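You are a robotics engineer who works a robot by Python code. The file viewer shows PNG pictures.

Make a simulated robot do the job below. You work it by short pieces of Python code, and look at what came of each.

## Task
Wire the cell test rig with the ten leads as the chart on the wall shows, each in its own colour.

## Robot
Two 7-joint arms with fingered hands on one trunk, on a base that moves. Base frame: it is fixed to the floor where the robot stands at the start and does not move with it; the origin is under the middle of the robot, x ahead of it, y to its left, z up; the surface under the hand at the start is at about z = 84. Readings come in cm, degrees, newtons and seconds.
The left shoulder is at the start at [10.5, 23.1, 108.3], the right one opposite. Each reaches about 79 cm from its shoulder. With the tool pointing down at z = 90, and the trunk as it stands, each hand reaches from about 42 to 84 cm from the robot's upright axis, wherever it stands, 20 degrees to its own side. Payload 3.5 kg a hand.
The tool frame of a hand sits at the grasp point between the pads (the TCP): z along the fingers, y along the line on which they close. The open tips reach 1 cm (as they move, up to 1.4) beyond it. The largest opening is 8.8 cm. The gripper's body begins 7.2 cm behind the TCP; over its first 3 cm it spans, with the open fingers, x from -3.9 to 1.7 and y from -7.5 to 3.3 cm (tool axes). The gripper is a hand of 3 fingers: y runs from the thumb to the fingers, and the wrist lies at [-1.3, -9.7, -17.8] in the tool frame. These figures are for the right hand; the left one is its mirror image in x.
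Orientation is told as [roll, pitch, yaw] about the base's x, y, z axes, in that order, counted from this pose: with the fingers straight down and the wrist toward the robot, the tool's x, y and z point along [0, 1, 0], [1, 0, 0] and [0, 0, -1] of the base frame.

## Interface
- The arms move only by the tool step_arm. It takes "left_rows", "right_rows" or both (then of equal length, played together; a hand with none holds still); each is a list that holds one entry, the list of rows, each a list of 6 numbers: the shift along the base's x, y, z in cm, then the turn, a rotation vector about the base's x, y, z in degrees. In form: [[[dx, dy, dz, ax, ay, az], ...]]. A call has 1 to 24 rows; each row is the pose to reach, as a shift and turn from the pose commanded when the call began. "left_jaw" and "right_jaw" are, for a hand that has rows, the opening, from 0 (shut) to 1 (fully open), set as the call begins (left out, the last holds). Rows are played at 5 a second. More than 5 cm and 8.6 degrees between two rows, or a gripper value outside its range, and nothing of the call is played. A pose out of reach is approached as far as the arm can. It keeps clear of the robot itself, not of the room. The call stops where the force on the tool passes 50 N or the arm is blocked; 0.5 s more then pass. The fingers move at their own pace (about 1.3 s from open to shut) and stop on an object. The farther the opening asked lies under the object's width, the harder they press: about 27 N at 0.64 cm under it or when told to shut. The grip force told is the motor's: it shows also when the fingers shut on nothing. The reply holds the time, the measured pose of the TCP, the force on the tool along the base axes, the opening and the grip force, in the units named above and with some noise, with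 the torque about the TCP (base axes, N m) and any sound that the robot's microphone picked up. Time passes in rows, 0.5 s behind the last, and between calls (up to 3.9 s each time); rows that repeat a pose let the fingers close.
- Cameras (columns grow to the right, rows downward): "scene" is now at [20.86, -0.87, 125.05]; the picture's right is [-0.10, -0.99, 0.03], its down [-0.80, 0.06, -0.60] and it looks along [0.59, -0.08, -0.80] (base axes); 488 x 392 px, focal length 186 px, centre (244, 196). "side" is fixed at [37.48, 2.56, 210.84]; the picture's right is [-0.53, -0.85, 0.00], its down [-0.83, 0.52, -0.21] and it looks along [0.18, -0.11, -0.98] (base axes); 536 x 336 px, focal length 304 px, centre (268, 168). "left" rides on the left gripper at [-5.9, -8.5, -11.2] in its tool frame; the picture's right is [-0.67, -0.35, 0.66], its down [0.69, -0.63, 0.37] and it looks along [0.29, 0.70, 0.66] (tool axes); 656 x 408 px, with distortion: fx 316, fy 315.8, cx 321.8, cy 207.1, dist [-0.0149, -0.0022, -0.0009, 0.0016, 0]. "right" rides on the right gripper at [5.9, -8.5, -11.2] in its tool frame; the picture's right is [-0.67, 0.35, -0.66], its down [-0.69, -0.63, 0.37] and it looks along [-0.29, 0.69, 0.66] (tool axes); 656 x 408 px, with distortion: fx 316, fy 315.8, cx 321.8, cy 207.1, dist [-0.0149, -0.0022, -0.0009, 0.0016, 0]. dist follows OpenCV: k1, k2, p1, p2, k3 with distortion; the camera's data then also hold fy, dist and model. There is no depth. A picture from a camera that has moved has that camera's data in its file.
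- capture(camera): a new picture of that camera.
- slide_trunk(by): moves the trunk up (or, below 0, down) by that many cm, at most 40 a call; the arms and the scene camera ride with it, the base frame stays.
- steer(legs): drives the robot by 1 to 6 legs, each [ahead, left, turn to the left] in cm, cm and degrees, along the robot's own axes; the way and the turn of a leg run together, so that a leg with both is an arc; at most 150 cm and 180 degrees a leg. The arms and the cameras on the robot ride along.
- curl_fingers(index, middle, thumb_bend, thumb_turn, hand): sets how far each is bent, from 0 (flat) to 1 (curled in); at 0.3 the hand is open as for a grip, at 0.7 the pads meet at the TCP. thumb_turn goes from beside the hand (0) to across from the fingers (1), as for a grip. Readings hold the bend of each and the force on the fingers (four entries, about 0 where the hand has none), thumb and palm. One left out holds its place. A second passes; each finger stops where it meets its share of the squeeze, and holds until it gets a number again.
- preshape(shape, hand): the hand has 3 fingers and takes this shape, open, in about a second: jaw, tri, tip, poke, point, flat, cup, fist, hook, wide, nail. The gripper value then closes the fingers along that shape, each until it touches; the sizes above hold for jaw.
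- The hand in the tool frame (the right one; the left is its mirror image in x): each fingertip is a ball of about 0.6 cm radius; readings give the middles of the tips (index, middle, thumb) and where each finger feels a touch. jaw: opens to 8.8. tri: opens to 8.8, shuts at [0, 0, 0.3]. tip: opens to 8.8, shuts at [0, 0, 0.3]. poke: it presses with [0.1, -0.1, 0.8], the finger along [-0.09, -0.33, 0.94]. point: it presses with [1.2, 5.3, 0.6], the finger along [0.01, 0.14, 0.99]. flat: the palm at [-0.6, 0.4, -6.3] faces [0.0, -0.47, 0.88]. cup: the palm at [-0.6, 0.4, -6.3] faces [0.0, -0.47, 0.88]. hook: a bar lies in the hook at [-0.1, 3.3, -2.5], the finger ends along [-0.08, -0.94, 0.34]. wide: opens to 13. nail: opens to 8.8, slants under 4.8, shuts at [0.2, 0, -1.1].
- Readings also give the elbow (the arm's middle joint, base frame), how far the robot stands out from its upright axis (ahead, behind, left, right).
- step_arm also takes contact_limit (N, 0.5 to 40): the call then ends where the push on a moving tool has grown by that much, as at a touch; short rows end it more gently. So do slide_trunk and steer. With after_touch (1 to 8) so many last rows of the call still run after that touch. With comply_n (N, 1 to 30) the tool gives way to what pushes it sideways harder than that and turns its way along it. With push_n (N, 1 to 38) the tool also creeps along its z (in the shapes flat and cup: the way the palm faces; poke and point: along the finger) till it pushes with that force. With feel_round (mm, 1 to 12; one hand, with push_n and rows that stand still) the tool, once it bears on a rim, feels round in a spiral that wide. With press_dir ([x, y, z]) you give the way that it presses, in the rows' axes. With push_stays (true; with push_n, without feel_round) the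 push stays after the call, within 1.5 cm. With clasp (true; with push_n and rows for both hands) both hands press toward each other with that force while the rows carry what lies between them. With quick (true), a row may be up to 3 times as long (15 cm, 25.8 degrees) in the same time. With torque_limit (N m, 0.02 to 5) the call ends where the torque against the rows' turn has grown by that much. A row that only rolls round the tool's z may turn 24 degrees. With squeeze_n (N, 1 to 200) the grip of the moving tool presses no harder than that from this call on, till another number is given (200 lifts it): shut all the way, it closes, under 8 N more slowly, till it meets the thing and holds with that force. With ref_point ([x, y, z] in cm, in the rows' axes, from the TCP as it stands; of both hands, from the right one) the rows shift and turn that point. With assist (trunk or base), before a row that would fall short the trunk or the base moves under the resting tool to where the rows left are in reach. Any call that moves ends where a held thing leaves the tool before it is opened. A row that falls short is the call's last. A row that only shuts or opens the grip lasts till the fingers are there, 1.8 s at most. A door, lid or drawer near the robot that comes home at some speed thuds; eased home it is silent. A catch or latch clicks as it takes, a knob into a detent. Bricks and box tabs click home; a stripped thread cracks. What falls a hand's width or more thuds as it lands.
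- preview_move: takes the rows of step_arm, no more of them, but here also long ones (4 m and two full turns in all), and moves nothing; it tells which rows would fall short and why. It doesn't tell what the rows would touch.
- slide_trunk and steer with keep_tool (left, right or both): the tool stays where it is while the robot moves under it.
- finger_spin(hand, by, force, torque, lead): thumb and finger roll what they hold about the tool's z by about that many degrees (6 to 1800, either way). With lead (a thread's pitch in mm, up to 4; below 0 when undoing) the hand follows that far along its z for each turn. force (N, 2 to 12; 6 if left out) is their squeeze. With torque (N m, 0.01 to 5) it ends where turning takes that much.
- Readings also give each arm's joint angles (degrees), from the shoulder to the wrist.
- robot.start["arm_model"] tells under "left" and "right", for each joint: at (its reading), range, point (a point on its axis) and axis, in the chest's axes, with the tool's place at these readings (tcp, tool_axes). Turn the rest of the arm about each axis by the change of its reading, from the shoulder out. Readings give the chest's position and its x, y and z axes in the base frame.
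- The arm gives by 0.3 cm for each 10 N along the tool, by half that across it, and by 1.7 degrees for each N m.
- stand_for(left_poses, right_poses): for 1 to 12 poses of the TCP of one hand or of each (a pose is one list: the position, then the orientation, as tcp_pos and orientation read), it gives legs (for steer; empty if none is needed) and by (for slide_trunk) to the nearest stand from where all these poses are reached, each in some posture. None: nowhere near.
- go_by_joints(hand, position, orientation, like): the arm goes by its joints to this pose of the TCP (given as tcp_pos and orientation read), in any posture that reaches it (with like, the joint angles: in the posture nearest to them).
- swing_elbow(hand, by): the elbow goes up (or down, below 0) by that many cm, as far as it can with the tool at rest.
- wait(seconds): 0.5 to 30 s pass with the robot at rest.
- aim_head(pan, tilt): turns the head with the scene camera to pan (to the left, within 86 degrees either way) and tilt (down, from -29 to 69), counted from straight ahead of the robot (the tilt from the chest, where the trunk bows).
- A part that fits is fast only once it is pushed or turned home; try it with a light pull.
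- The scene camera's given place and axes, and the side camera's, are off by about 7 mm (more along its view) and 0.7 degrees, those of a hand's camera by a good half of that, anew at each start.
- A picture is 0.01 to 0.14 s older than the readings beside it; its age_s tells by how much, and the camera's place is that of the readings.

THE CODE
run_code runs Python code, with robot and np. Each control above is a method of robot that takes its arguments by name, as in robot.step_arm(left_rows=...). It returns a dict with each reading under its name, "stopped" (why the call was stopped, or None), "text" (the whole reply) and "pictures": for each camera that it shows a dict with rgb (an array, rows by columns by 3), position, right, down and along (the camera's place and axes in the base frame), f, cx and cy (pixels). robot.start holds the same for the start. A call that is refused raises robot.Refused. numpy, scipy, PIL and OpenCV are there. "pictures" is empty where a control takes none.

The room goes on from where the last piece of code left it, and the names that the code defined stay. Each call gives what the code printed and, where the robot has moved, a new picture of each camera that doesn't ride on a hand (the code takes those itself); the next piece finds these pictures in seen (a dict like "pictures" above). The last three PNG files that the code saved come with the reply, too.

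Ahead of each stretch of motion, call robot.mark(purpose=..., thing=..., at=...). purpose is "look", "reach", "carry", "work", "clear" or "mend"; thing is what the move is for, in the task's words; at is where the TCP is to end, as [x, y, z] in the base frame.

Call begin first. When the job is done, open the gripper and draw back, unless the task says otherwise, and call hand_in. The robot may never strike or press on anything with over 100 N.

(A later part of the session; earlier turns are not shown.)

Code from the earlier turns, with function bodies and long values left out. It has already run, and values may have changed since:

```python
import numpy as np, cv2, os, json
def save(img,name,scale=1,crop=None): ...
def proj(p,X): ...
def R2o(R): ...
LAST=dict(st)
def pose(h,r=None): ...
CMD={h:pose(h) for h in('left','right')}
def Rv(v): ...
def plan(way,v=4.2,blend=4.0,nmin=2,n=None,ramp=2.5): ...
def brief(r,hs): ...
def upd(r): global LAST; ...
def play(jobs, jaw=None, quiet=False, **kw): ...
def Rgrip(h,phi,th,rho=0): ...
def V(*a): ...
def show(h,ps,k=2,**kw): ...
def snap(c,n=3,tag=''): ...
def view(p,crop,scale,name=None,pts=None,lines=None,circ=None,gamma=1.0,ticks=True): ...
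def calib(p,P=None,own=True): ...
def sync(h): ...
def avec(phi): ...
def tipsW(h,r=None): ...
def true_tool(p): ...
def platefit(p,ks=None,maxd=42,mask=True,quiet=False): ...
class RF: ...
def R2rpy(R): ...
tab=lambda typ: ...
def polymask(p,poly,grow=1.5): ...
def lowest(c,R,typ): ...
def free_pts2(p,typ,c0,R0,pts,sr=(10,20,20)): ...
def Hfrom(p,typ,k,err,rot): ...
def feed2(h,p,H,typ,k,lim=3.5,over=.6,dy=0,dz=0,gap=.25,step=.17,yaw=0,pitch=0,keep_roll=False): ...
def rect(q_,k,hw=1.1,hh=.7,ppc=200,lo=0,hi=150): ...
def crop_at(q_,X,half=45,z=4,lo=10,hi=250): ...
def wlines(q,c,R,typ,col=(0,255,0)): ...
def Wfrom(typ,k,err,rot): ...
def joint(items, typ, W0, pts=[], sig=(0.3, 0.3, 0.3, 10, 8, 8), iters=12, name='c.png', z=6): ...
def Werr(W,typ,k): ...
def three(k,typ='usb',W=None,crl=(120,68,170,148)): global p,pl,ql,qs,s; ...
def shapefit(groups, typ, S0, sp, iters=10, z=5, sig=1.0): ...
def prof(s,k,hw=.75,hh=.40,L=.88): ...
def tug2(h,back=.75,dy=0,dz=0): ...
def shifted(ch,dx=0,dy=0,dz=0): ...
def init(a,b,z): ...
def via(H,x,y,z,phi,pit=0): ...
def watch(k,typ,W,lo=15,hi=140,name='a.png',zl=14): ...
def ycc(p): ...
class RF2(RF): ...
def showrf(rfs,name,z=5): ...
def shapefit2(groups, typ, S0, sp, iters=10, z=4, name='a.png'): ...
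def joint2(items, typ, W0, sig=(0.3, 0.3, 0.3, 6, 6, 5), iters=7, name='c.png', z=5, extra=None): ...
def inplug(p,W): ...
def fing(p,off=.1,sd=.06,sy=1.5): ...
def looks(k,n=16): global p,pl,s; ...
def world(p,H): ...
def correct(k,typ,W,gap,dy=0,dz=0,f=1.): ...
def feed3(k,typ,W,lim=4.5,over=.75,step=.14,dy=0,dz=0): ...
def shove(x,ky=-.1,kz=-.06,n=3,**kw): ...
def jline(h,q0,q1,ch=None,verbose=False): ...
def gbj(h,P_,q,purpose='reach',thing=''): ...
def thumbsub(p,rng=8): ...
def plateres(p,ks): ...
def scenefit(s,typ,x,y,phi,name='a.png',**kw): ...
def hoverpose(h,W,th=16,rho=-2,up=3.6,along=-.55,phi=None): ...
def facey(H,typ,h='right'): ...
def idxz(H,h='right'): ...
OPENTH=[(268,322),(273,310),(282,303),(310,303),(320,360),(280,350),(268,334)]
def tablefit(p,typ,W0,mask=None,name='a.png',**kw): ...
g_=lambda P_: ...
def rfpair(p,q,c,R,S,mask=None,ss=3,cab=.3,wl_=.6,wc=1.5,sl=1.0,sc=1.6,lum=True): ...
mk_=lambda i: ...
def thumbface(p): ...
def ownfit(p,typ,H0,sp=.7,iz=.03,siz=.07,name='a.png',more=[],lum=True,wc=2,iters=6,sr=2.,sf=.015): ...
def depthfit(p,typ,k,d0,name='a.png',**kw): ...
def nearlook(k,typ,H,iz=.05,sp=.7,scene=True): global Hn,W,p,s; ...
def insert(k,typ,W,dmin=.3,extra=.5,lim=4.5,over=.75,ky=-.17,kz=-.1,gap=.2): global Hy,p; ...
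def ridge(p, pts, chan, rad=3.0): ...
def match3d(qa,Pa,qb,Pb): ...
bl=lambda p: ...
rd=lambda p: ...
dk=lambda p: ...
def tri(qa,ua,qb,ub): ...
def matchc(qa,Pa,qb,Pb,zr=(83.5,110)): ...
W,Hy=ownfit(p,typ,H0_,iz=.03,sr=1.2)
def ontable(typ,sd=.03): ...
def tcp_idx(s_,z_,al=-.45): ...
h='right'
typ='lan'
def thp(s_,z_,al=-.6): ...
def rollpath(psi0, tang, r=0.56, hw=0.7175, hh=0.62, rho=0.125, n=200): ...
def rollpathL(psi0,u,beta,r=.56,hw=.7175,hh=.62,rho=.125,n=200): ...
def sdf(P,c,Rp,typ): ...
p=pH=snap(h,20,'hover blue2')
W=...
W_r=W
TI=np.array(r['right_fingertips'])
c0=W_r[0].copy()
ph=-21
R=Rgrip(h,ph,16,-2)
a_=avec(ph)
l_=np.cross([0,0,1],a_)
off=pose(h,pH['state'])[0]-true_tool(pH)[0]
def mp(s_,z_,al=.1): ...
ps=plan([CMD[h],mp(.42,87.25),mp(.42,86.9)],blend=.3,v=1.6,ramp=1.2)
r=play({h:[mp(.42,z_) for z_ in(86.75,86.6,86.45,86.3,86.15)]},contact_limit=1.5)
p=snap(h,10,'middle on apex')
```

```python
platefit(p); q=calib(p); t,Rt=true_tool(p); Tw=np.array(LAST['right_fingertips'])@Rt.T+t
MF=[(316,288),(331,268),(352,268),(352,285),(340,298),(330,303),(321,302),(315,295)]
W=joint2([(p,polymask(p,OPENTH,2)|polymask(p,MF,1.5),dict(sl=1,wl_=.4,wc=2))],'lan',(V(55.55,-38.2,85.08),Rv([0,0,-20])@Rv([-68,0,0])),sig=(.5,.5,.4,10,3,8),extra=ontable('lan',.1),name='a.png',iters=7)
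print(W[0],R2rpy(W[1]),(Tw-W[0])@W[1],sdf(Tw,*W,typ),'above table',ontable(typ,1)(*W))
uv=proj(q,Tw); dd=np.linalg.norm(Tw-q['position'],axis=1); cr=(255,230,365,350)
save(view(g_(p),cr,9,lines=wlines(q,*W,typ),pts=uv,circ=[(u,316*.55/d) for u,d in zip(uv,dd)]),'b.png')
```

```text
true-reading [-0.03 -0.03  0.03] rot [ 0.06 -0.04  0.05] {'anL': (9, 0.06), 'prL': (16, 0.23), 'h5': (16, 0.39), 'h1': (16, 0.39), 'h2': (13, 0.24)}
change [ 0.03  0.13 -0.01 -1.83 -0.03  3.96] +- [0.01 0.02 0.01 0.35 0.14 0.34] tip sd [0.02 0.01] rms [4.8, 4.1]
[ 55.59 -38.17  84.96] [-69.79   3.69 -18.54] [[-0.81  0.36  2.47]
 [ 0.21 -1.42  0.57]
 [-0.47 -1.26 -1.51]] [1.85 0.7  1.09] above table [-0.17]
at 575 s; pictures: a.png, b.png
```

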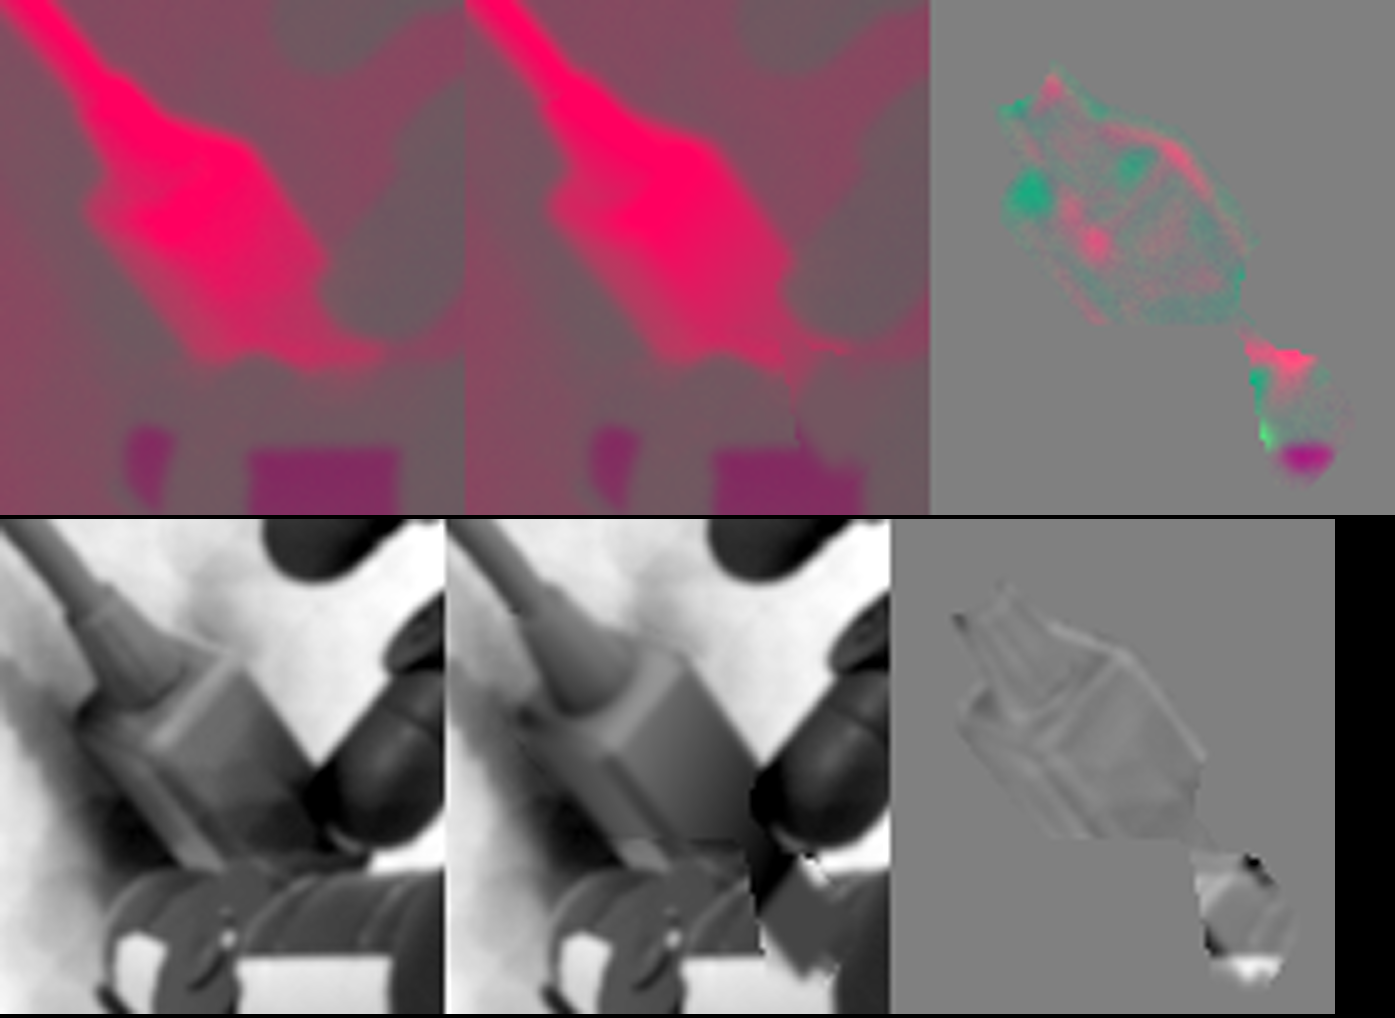

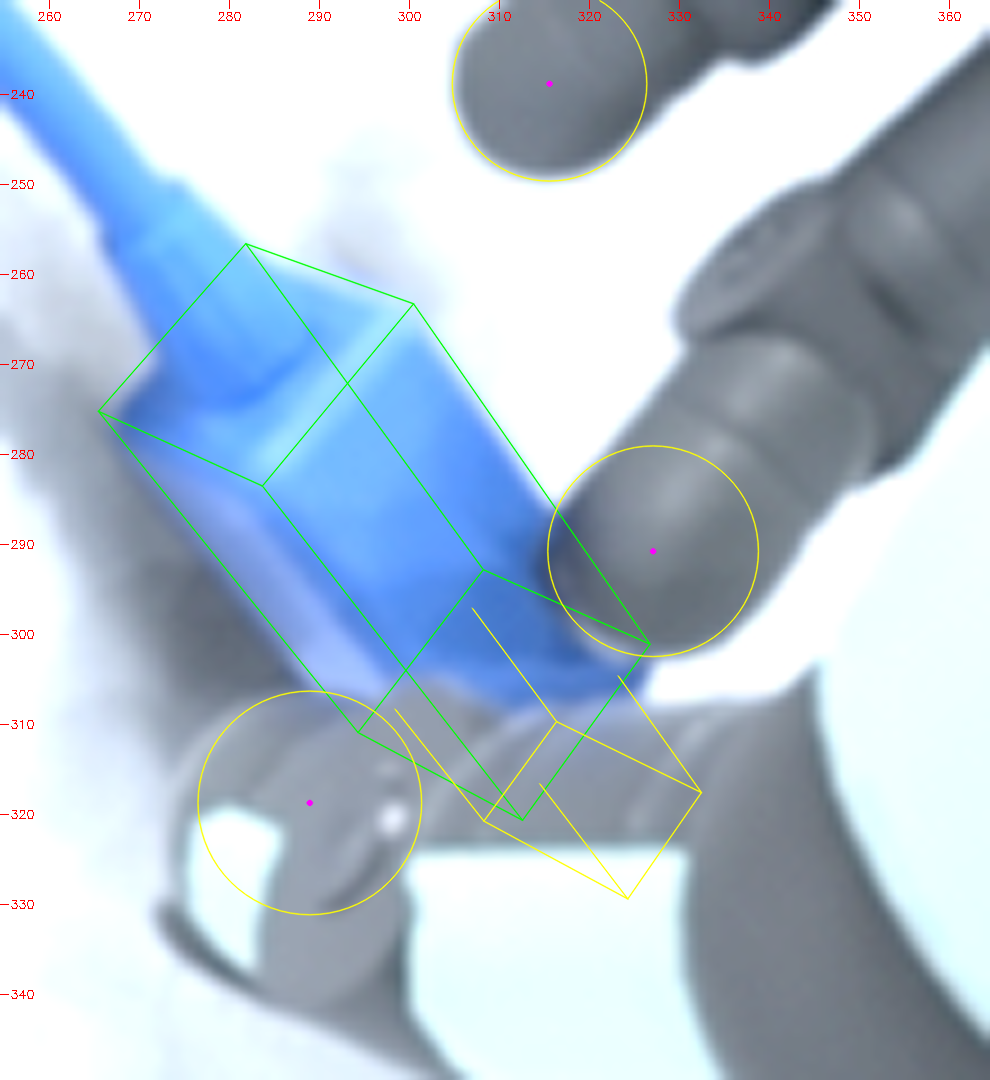

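```python
r=upd(robot.curl_fingers(thumb_bend=.51,hand=h)); TI=np.array(r['right_fingertips']); TI[1]=[-.85,-.1,-.27]; print(TI)
c=CMD[h]
ps=plan([c,mp(.42,86.8),mp(1.2,86.7),mp(1.15,86.2)],blend=.3,v=.5,ramp=1.2); print(len(ps))
r=play({h:ps}); print(tipsW(h))
p=snap(h,16,'middle left of apex'); platefit(p); q=calib(p); t,Rt=true_tool(p); Tw=np.array(LAST['right_fingertips'])@Rt.T+t
cr=(245,230,365,360); uv=proj(q,Tw); dd=np.linalg.norm(Tw-q['position'],axis=1)
save(view(g_(p),cr,8,lines=wlines(q,*W_r,typ),pts=uv),'b.png')
```

```text
[[ 0.52  2.19  0.42]
 [-0.85 -0.1  -0.27]
 [-0.19 -2.77  0.36]]
5
right tcp [55.56, -37.02, 85.62] [-16.0, -2.3, 69.2] F [-0.1, 0.3, -1.1] M [0.0, -0.02, -0.01] w 3.42 g 0.0 ff [0.0, 0.1, 0.0, 0.0, 0.0, 0.0]
   q [96.9, 91.4, -114.3, 64.5, -30.3, 66.3, 47.3] elbow [22.96, -35.17, 113.04] tips [[0.52, 2.19, 0.42], [-0.92, -0.12, -0.32], [-0.19, -2.77, 0.36]]
   stopped: None | clock: 577.3 | right joints allow a turn about the tool's z of: [50.0, -290.0]
[[ 55.99 -34.82  85.16]
 [ 56.25 -37.44  86.18]
 [ 54.84 -39.7   85.22]]
true-reading [-0.15  0.    0.03] rot [ 0.05 -0.09  0.01] {'anL': (9, 0.11), 'prL': (18, 0.2), 'h5': (18, 0.45), 'h1': (16, 0.27), 'h2': (11, 0.24)}
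at 577 s; pictures: scene, side, b.png
```

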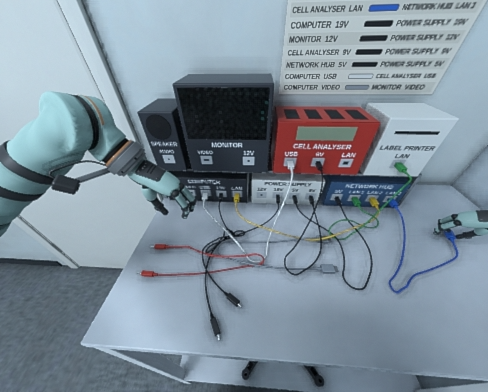

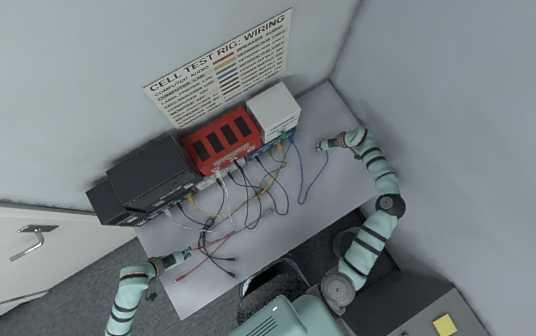

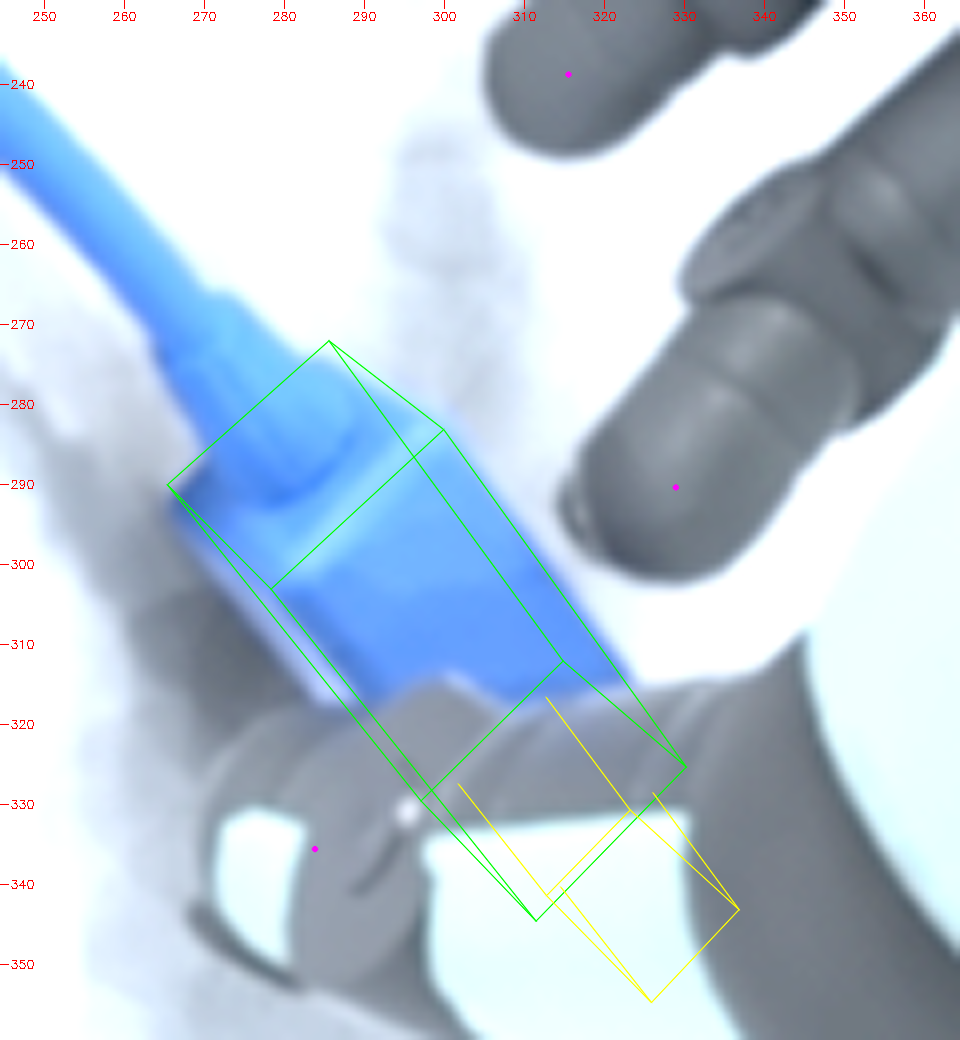

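```python
rp=rollpathL(-60,-.55,0,r=.55); rp[:,1]+=.78; rp[:,2]+=86.15; print(rp[::20].round(2))
ps=[mp(.9,86.16)]+[mp(rp[i,1],rp[i,2]-.08*i/130) for i in range(5,140,19)]
r=play({h:ps}); print(tipsW(h),r.get('right_touch'))
p=snap(h,12,'rolling'); save(view(g_(p),(255,230,365,350),8),'a.png')
```

```text
[[-60.     0.78  86.15  -0.74]
 [-53.97   0.6   86.18  -0.83]
 [-47.94   0.43  86.21  -0.93]
 [-41.91   0.26  86.21  -1.02]
 [-35.88   0.09  86.21  -1.11]
 [-29.85  -0.07  86.2   -1.2 ]
 [-23.82  -0.22  86.17  -1.29]
 [-17.79  -0.38  86.14  -1.38]
 [-11.76  -0.52  86.1   -1.46]
 [ -5.73  -0.66  86.05  -1.53]]
right tcp [54.76, -38.52, 85.66] [-16.1, -2.3, 69.2] F [0.1, 0.0, 0.8] M [-0.01, 0.03, -0.02] w 3.42 g 0.0 ff [0.0, 0.0, 0.1, 0.0, 0.0, 0.0]
   q [95.3, 91.5, -113.9, 61.8, -30.0, 69.1, 44.3] elbow [22.87, -35.51, 113.05] tips [[0.52, 2.19, 0.42], [-0.92, -0.12, -0.32], [-0.19, -2.77, 0.36]]
   stopped: None | clock: 579.3 | right joints allow a turn about the tool's z of: [50.0, -290.0]
[[ 55.19 -36.32  85.2 ]
 [ 55.45 -38.94  86.22]
 [ 54.05 -41.2   85.26]] None
at 579 s; pictures: scene, side, a.png
```

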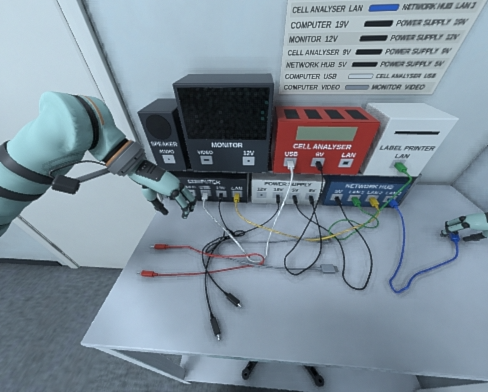

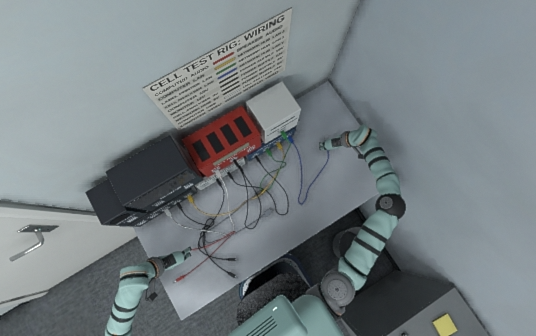

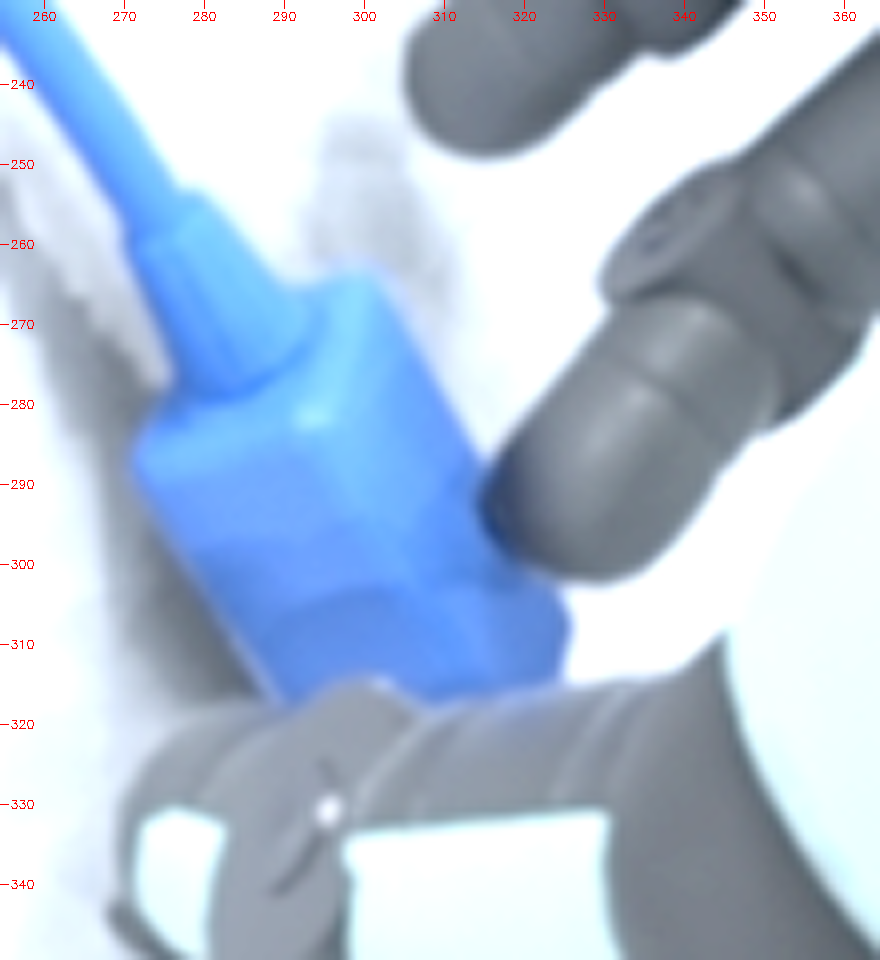

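```python
c=CMD[h]
ps=[(c[0]+s_*l_+V(0,0,z_),c[1]) for s_,z_ in[(-.12,-.05),(-.24,-.12),(-.33,-.2),(-.38,-.3),(-.4,-.42),(-.4,-.54)]]
r=play({h:ps},contact_limit=2); print(tipsW(h),r.get('right_touch'))
p=snap(h,14,'flat'); platefit(p); q=calib(p); t,Rt=true_tool(p); Tw=np.array(LAST['right_fingertips'])@Rt.T+t
TM3=[(269,340),(271,326),(281,317),(293,315),(300,312),(310,317),(345,310),(350,370),(320,366),(280,356)]
MF=[(315,289),(331,268),(352,268),(352,285),(340,298),(330,303),(321,302),(314,295)]
W=joint2([(p,polymask(p,TM3,2)|polymask(p,MF,1.5),dict(sl=1,wl_=.4,wc=2))],'lan',(V(c0[0],c0[1],84.82)-.8*l_,Rv([0,0,-22])),sig=(.5,.5,.4,8,3,8),extra=ontable('lan',.05),name='a.png',iters=6)
print(W[0],R2rpy(W[1]),(Tw-W[0])@W[1]); cr=(255,230,365,350)
save(np.hstack([view(g_(p),cr,8,lines=wlines(q,*W,typ)),view(g_(p),cr,8)]),'b.png')
```

```text
right tcp [54.81, -38.86, 85.52] [-15.9, -2.1, 69.1] F [-0.7, -1.0, 2.8] M [0.0, -0.02, -0.01] w 3.42 g 1.7 ff [0.0, 3.1, 0.0, 0.0, 0.1, 0.1]
   q [94.7, 91.4, -113.7, 61.1, -29.8, 69.6, 43.6] elbow [23.07, -35.86, 113.05] tips [[0.52, 2.19, 0.42], [-0.83, -0.16, -0.17], [-0.19, -2.77, 0.36]]
   stopped: stopped in row 6 (right hand): the force on the tool changed by as much as was asked; the commanded pose now lies on the row's line, as far along as the tool got | clock: 580.9 | right joints allow a turn about the tool's z of: [50.0, -290.0] | stopped in row 6 (right hand): the force on the tool changed by as much as was asked; the commanded pose now lies on the row's line, as far along as the tool got
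[[ 55.24 -36.66  85.05]
 [ 55.45 -39.29  85.9 ]
 [ 54.09 -41.54  85.12]] [None, [-0.63, -0.4, 0.41], None]
true-reading [-0.18  0.09  0.02] rot [ 0.1  -0.05 -0.01] {'anL': (7, 0.12), 'prL': (16, 0.13), 'h5': (18, 0.24), 'h1': (13, 0.33), 'h2': (18, 0.31)}
change [-0.13 -0.43  0.06 -3.16  0.82 -5.33] +- [0.01 0.02 0.02 0.68 0.24 0.29] tip sd [0.02 0.02] rms [3.6, 1.4]
[ 54.95 -39.47  84.88] [ -3.19   0.67 -27.35] [[-1.24  2.61  0.33]
 [ 0.15  0.33  1.07]
 [-0.01 -2.24  0.14]]
at 581 s; pictures: scene, side, a.png, b.png
```

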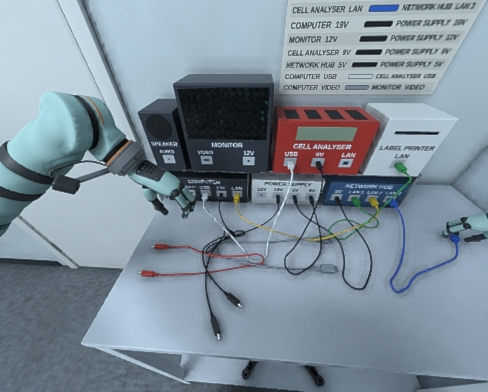

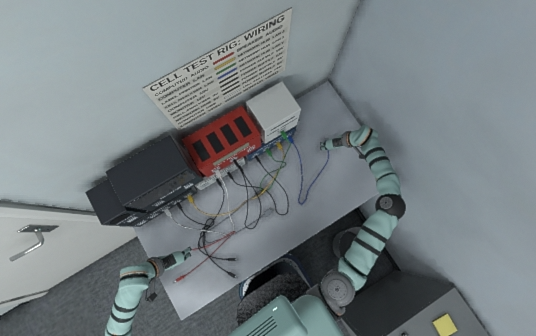

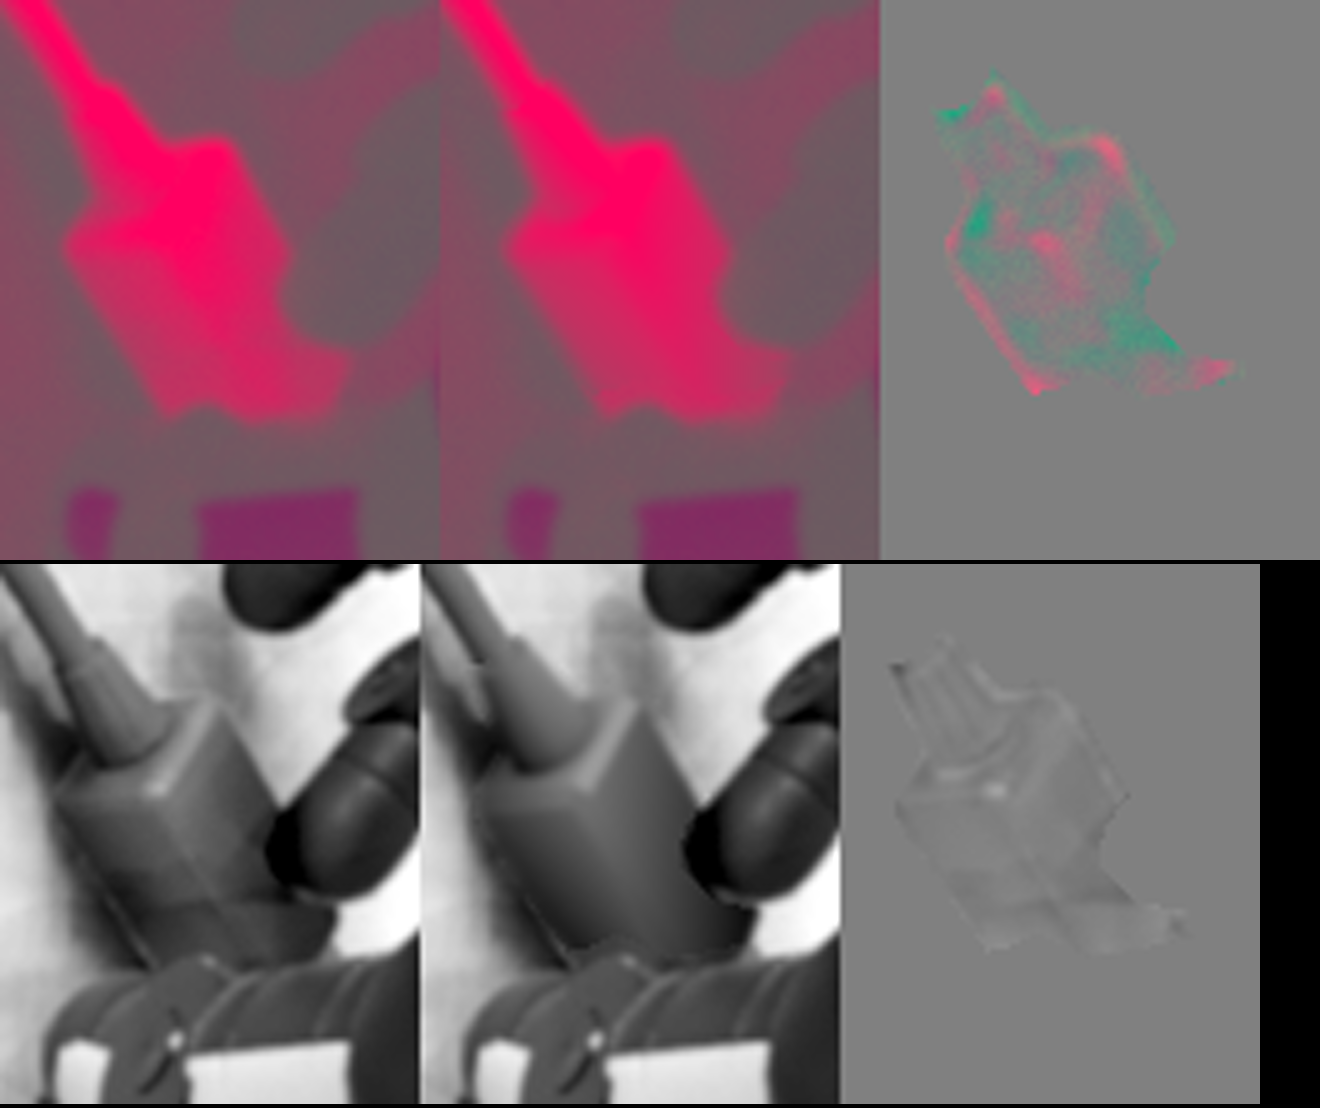

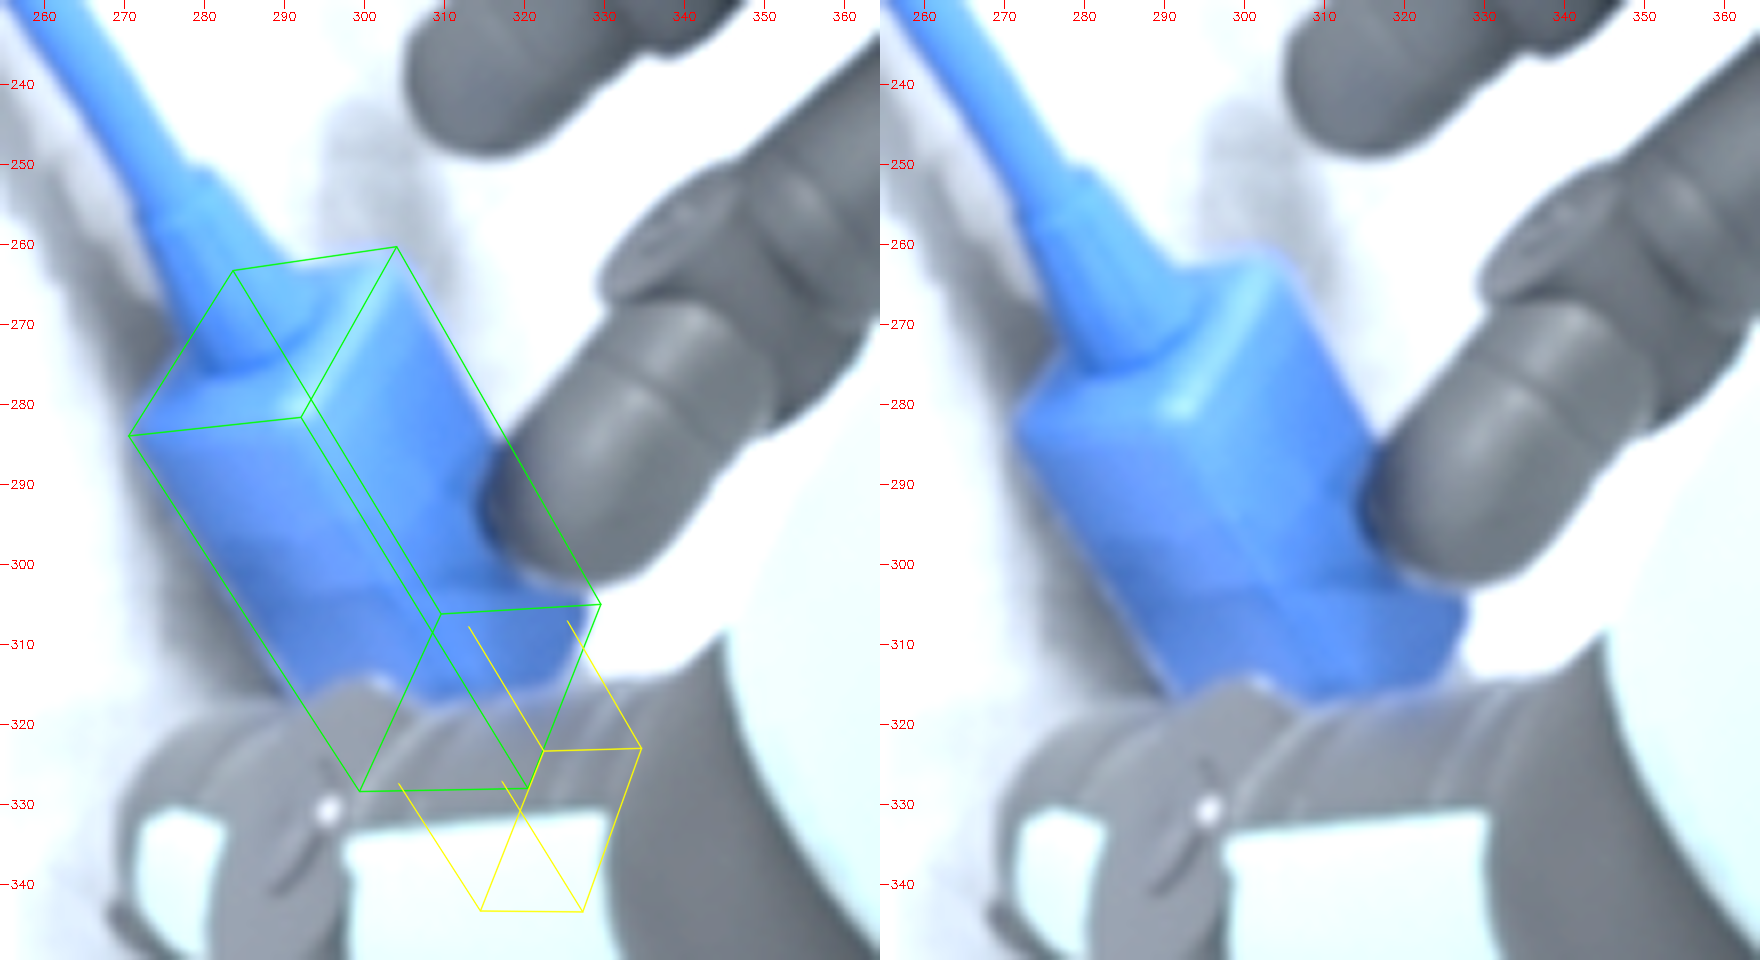

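```python
W_f=W
r=upd(robot.curl_fingers(index=.70,thumb_bend=.625,hand=h)); brief(r,[h]); print(r['right_bend'],r.get('right_touch'))
p=snap(h,10,'pinched'); save(view(g_(p),(255,230,365,350),8),'a.png')
```

```text
right tcp [54.75, -38.66, 85.43] [-16.0, -2.1, 69.2] F [0.9, 0.4, 2.8] M [-0.03, -0.01, -0.04] w 1.06 g 2.9 ff [2.5, 3.0, 0.1, 0.1, 2.3, 0.0]
   q [94.7, 91.4, -113.7, 61.1, -29.7, 69.6, 43.6] elbow [22.96, -35.74, 112.97] tips [[0.48, 0.76, 0.4], [-0.92, -0.27, -0.33], [-0.01, -1.66, 0.18]]
   stopped: None | clock: 582.3
[0.66, 0.75, 0.6, 1.0] [[0.59, 0.46, 0.36], [-0.51, -0.55, 0.33], [-0.08, -1.2, 0.17]]
at 582 s; pictures: scene, side, a.png
```

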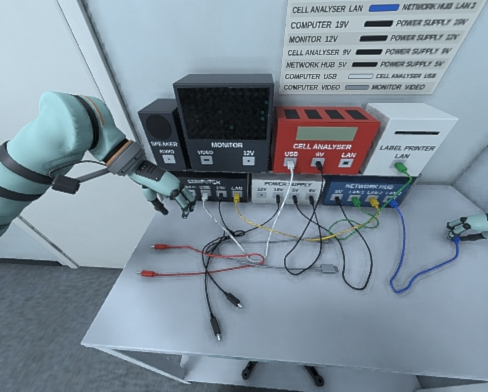

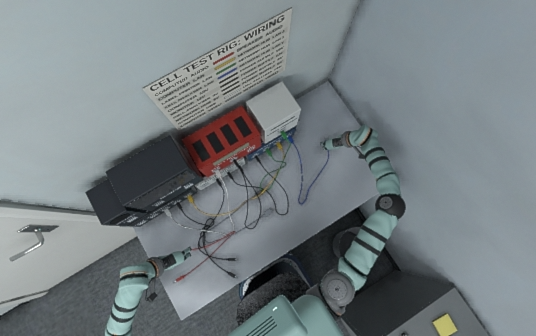

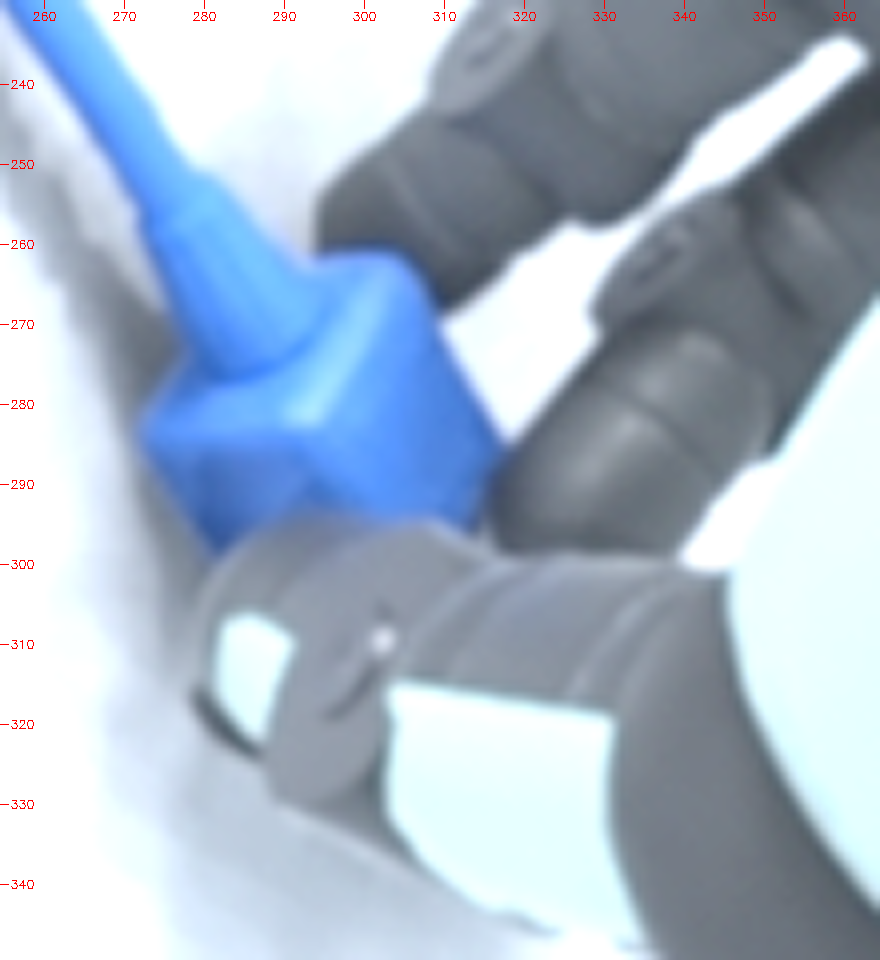

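```python
r=upd(robot.curl_fingers(index=.76,thumb_bend=.68,hand=h)); brief(r,[h]); print(r['right_bend'],r.get('right_touch'))
if min(r['right_finger forces'][0],r['right_finger forces'][4])>3.5:
    r=upd(robot.curl_fingers(middle=.63,hand=h)); brief(r,[h]); print(r['right_bend'],r.get('right_touch'))
p=snap(h,10,'pinched'); save(view(g_(p),(255,230,365,350),8),'a.png'); print(tipsW(h))
```

```text
right tcp [54.71, -38.7, 85.41] [-16.0, -2.0, 69.2] F [0.0, -0.2, 1.0] M [-0.01, -0.03, 0.04] w 1.05 g 2.2 ff [1.4, 1.5, 0.1, 0.0, 2.1, 0.1]
   q [94.7, 91.4, -113.7, 61.1, -29.7, 69.6, 43.6] elbow [22.96, -35.74, 112.97] tips [[0.52, 0.94, 0.44], [-0.92, -0.27, -0.33], [-0.08, -1.59, 0.4]]
   stopped: None | clock: 583.5
[0.66, 0.75, 0.7, 1.0] [[0.45, 0.37, 0.4], [-0.49, -0.64, 0.36], [-0.03, -1.1, 0.49]]
[[ 54.7  -37.67  84.88]
 [ 55.35 -39.25  85.97]
 [ 54.33 -40.24  84.99]]
at 583 s; pictures: scene, side, a.png
```

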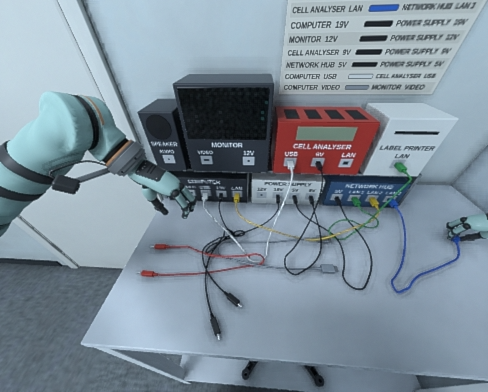

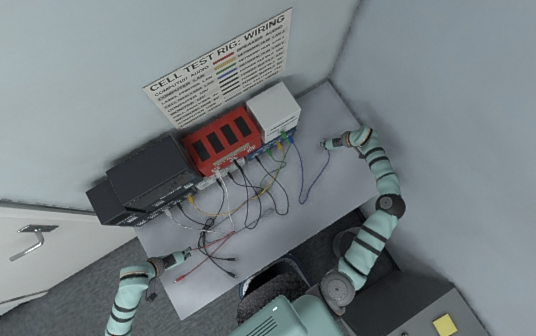

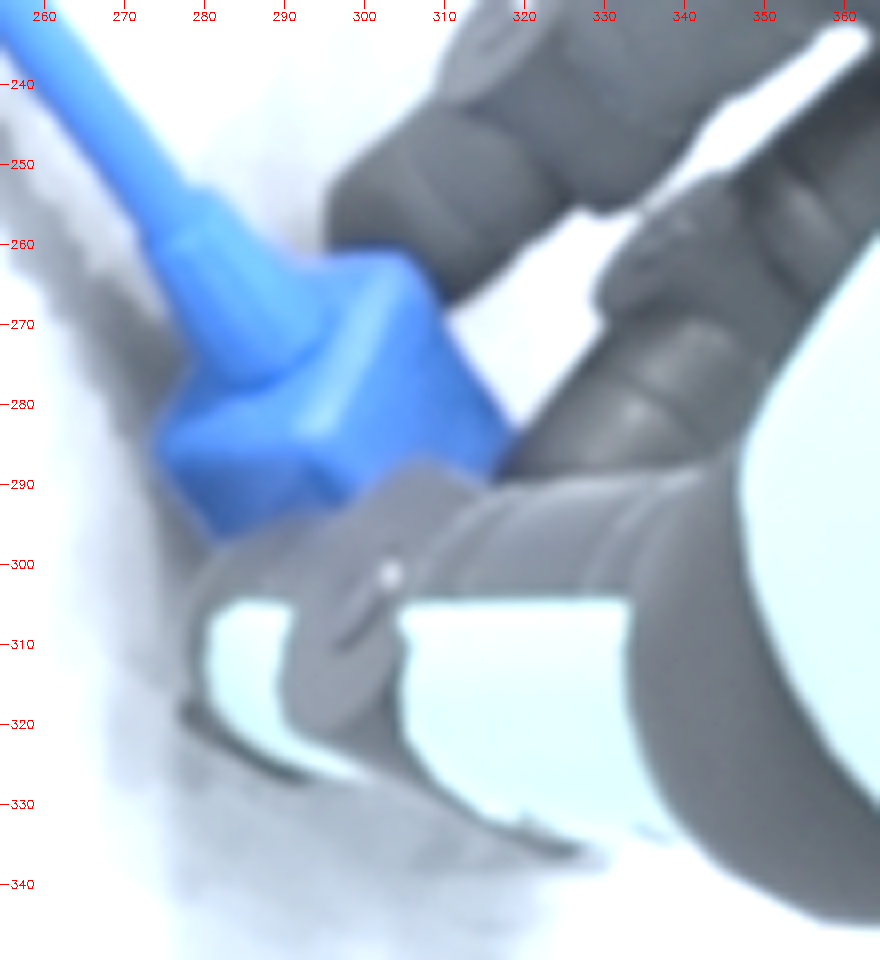

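```python
sync(h); c=CMD[h]; Tw=tipsW(h); piv=(Tw[0]+Tw[2])/2
def rot_about(c,piv,vec): Q=Rv(vec); return (piv+Q@(c[0]-piv),Q@c[1])
ax=-c[1][:,1]
e=rot_about(c,piv,ax*16); print(R2o(e[1]))
ps=[rot_about(c,piv,ax*a) for a in(3,8,13,16)]
r=play({h:ps}); print(tipsW(h))
p=snap(h,8,'tilted'); im=view(g_(p),(255,230,365,350),7)
if r['right_finger forces'][1]<.8:
    r=upd(robot.curl_fingers(middle=.63,hand=h)); brief(r,[h]); print(r['right_bend'],r.get('right_touch'))
p=snap(h,8,'middle off'); save(np.hstack([im,view(g_(p),(255,230,365,350),7)]),'a.png'); print(tipsW(h))
```

```text
[-32.   -2.   69.2]
right tcp [54.6, -38.8, 85.37] [-32.2, -2.0, 69.1] F [-0.2, 0.0, 0.5] M [-0.02, -0.02, 0.01] w 1.02 g 1.9 ff [1.4, 0.0, 0.0, 0.0, 1.7, 0.1]
   q [89.9, 100.6, -108.4, 77.5, -17.6, 47.0, 34.8] elbow [18.52, -37.19, 113.84] tips [[0.52, 0.88, 0.31], [-0.82, -0.19, -0.29], [-0.08, -1.47, 0.45]]
   stopped: None | clock: 585.5 | right joints allow a turn about the tool's z of: [30.0, -200.0]
[[ 54.66 -37.86  84.86]
 [ 55.03 -39.19  86.05]
 [ 54.37 -40.27  84.98]]
right tcp [54.62, -38.8, 85.35] [-32.2, -2.0, 69.1] F [-0.7, -0.1, 1.7] M [-0.01, -0.01, -0.01] w 1.01 g 1.5 ff [1.7, 0.0, 0.0, 0.0, 1.5, 0.1]
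   q [89.9, 100.6, -108.4, 77.5, -17.7, 47.0, 34.9] elbow [18.52, -37.19, 113.84] tips [[0.52, 1.02, 0.32], [-0.92, 1.53, 0.4], [-0.08, -1.47, 0.45]]
   stopped: None | clock: 586.7
[0.67, 0.62, 0.68, 1.0] [[0.5, 0.44, 0.37], None, [-0.09, -0.91, 0.45]]
[[ 54.74 -37.73  84.84]
 [ 56.09 -37.73  85.56]
 [ 54.39 -40.27  84.96]]
at 587 s; pictures: scene, side, a.png
```

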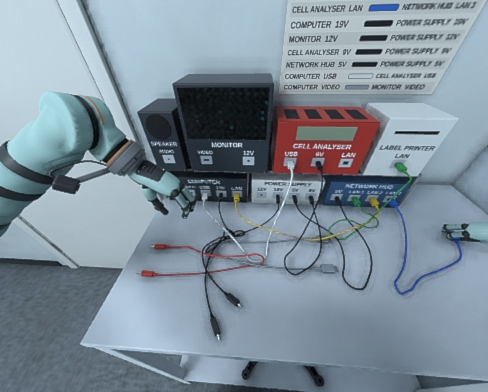

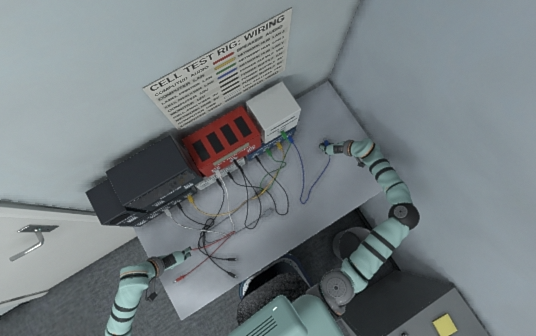

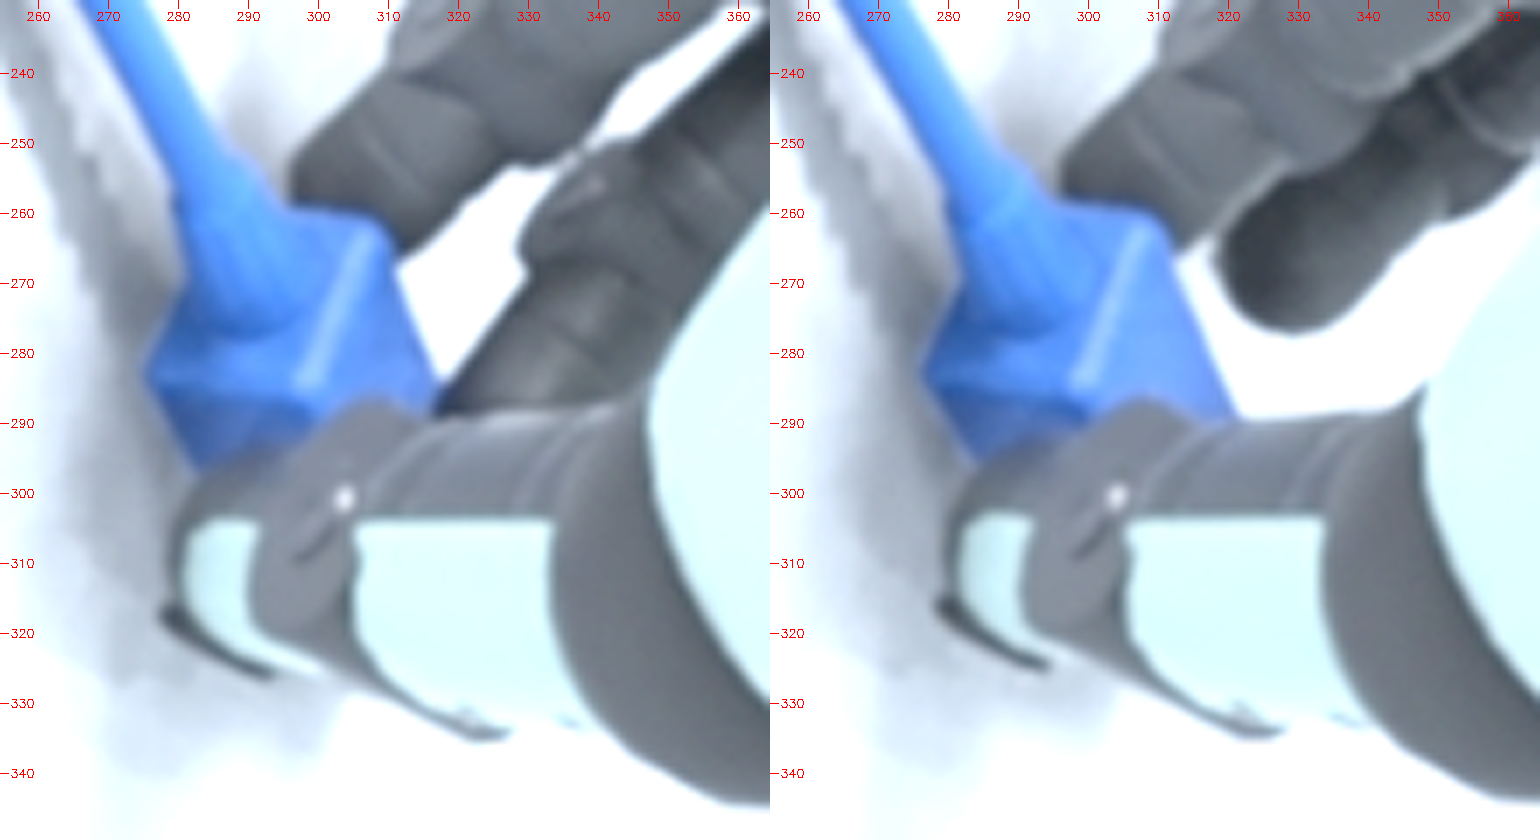

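```python
robot.mark(purpose='reach',thing='blue lead, second plug',at=[round(v,1) for v in c[0]])
ps=[rot_about(c,piv,ax*a) for a in(12,6,2,0)]
r=play({h:ps},quiet=True); print(tipsW(h))
c_=CMD[h]; r=play({h:[c_]*4},jaw={h:0},squeeze_n=16,push_n=4,press_dir=[0,0,-1]); print(tipsW(h),r.get('right_touch'),r['right_shape'])
p=snap(h,16,'closed blue2'); platefit(p); t,Rt=true_tool(p)
Hp=[x for x in [Hy]][0]; print('previous grip',Hp[0],R2rpy(Rt@Hp[1]))
Wg=(V(W_f[0][0],W_f[0][1],84.82)+.3*l_,Rv([0,0,-21])); Ht=inplug(p,Wg)
H0_=(Ht[0]+V(0,thumbface(p)[0]-facey(Ht,typ),.03),Ht[1]); W,Hy=ownfit(p,typ,H0_,iz=.05,siz=.15,sr=4,sp=3); print(Hy[0],((np.array(LAST[h+'_fingertips'])-Hy[0])@Hy[1]).round(2))
cr=(255,230,365,350); save(np.hstack([view(g_(p),cr,8,lines=wlines(calib(p),*W,typ)),view(g_(p),cr,8)]),'b.png')
```

```text
[[ 54.73 -37.66  85.02]
 [ 56.21 -37.81  85.4 ]
 [ 54.55 -40.22  84.98]]
right tcp [54.73, -38.73, 85.12] [-16.1, -2.2, 69.2] F [-1.5, 0.3, 4.9] M [-0.01, 0.01, 0.01] w 0.97 g 16.0 ff [11.3, 5.1, 0.0, 0.0, 16.3, 0.0]
   q [92.7, 91.1, -111.7, 60.7, -29.9, 69.5, 43.4] elbow [23.03, -35.65, 112.65] tips [[0.34, 1.23, 0.35], [-0.95, 1.29, 0.23], [-0.1, -1.03, 0.25]]
   stopped: None | clock: 589.9 | right joints allow a turn about the tool's z of: [60.0, -360.0]
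[[ 54.96 -37.48  84.74]
 [ 56.1  -37.87  85.21]
 [ 54.52 -39.74  84.87]] [[0.46, 0.89, 0.31], [-0.86, 0.92, 0.3], [-0.11, -0.53, 0.32]] jaw
true-reading [-0.07 -0.01  0.05] rot [0.08 0.   0.14] {'anL': (7, 0.07), 'prL': (18, 0.3), 'h5': (18, 0.37), 'h1': (12, 0.27), 'h2': (18, 0.3)}
previous grip [-0.59 -0.16  0.56] [  2.07  -0.03 -22.8 ]
tips in plug [[-0.76, 1.53, -0.03], [0.45, 1.57, 0.44], [-0.36, -0.74, 0.09]]
change [ 0.12 -0.   -0.02  1.64 -0.26  1.7 ] +- [0.01 0.01 0.01 0.53 0.53 0.47] tip sd [0.03 0.03] rms [3.5, 1.4]
tips in plug [[-0.85, 1.15, -0.02], [0.36, 1.17, 0.44], [-0.52, -1.12, 0.17]]
thumb dx -0.10 score 0.87 face -0.63 want -0.605 idx z -0.052 rpy [  1.63  -0.28 -19.31]
[-0.52  0.1   0.55] [[-0.85  1.15 -0.02]
 [ 0.36  1.17  0.44]
 [-0.52 -1.12  0.17]]
at 590 s; pictures: scene, side, a.png, b.png
```

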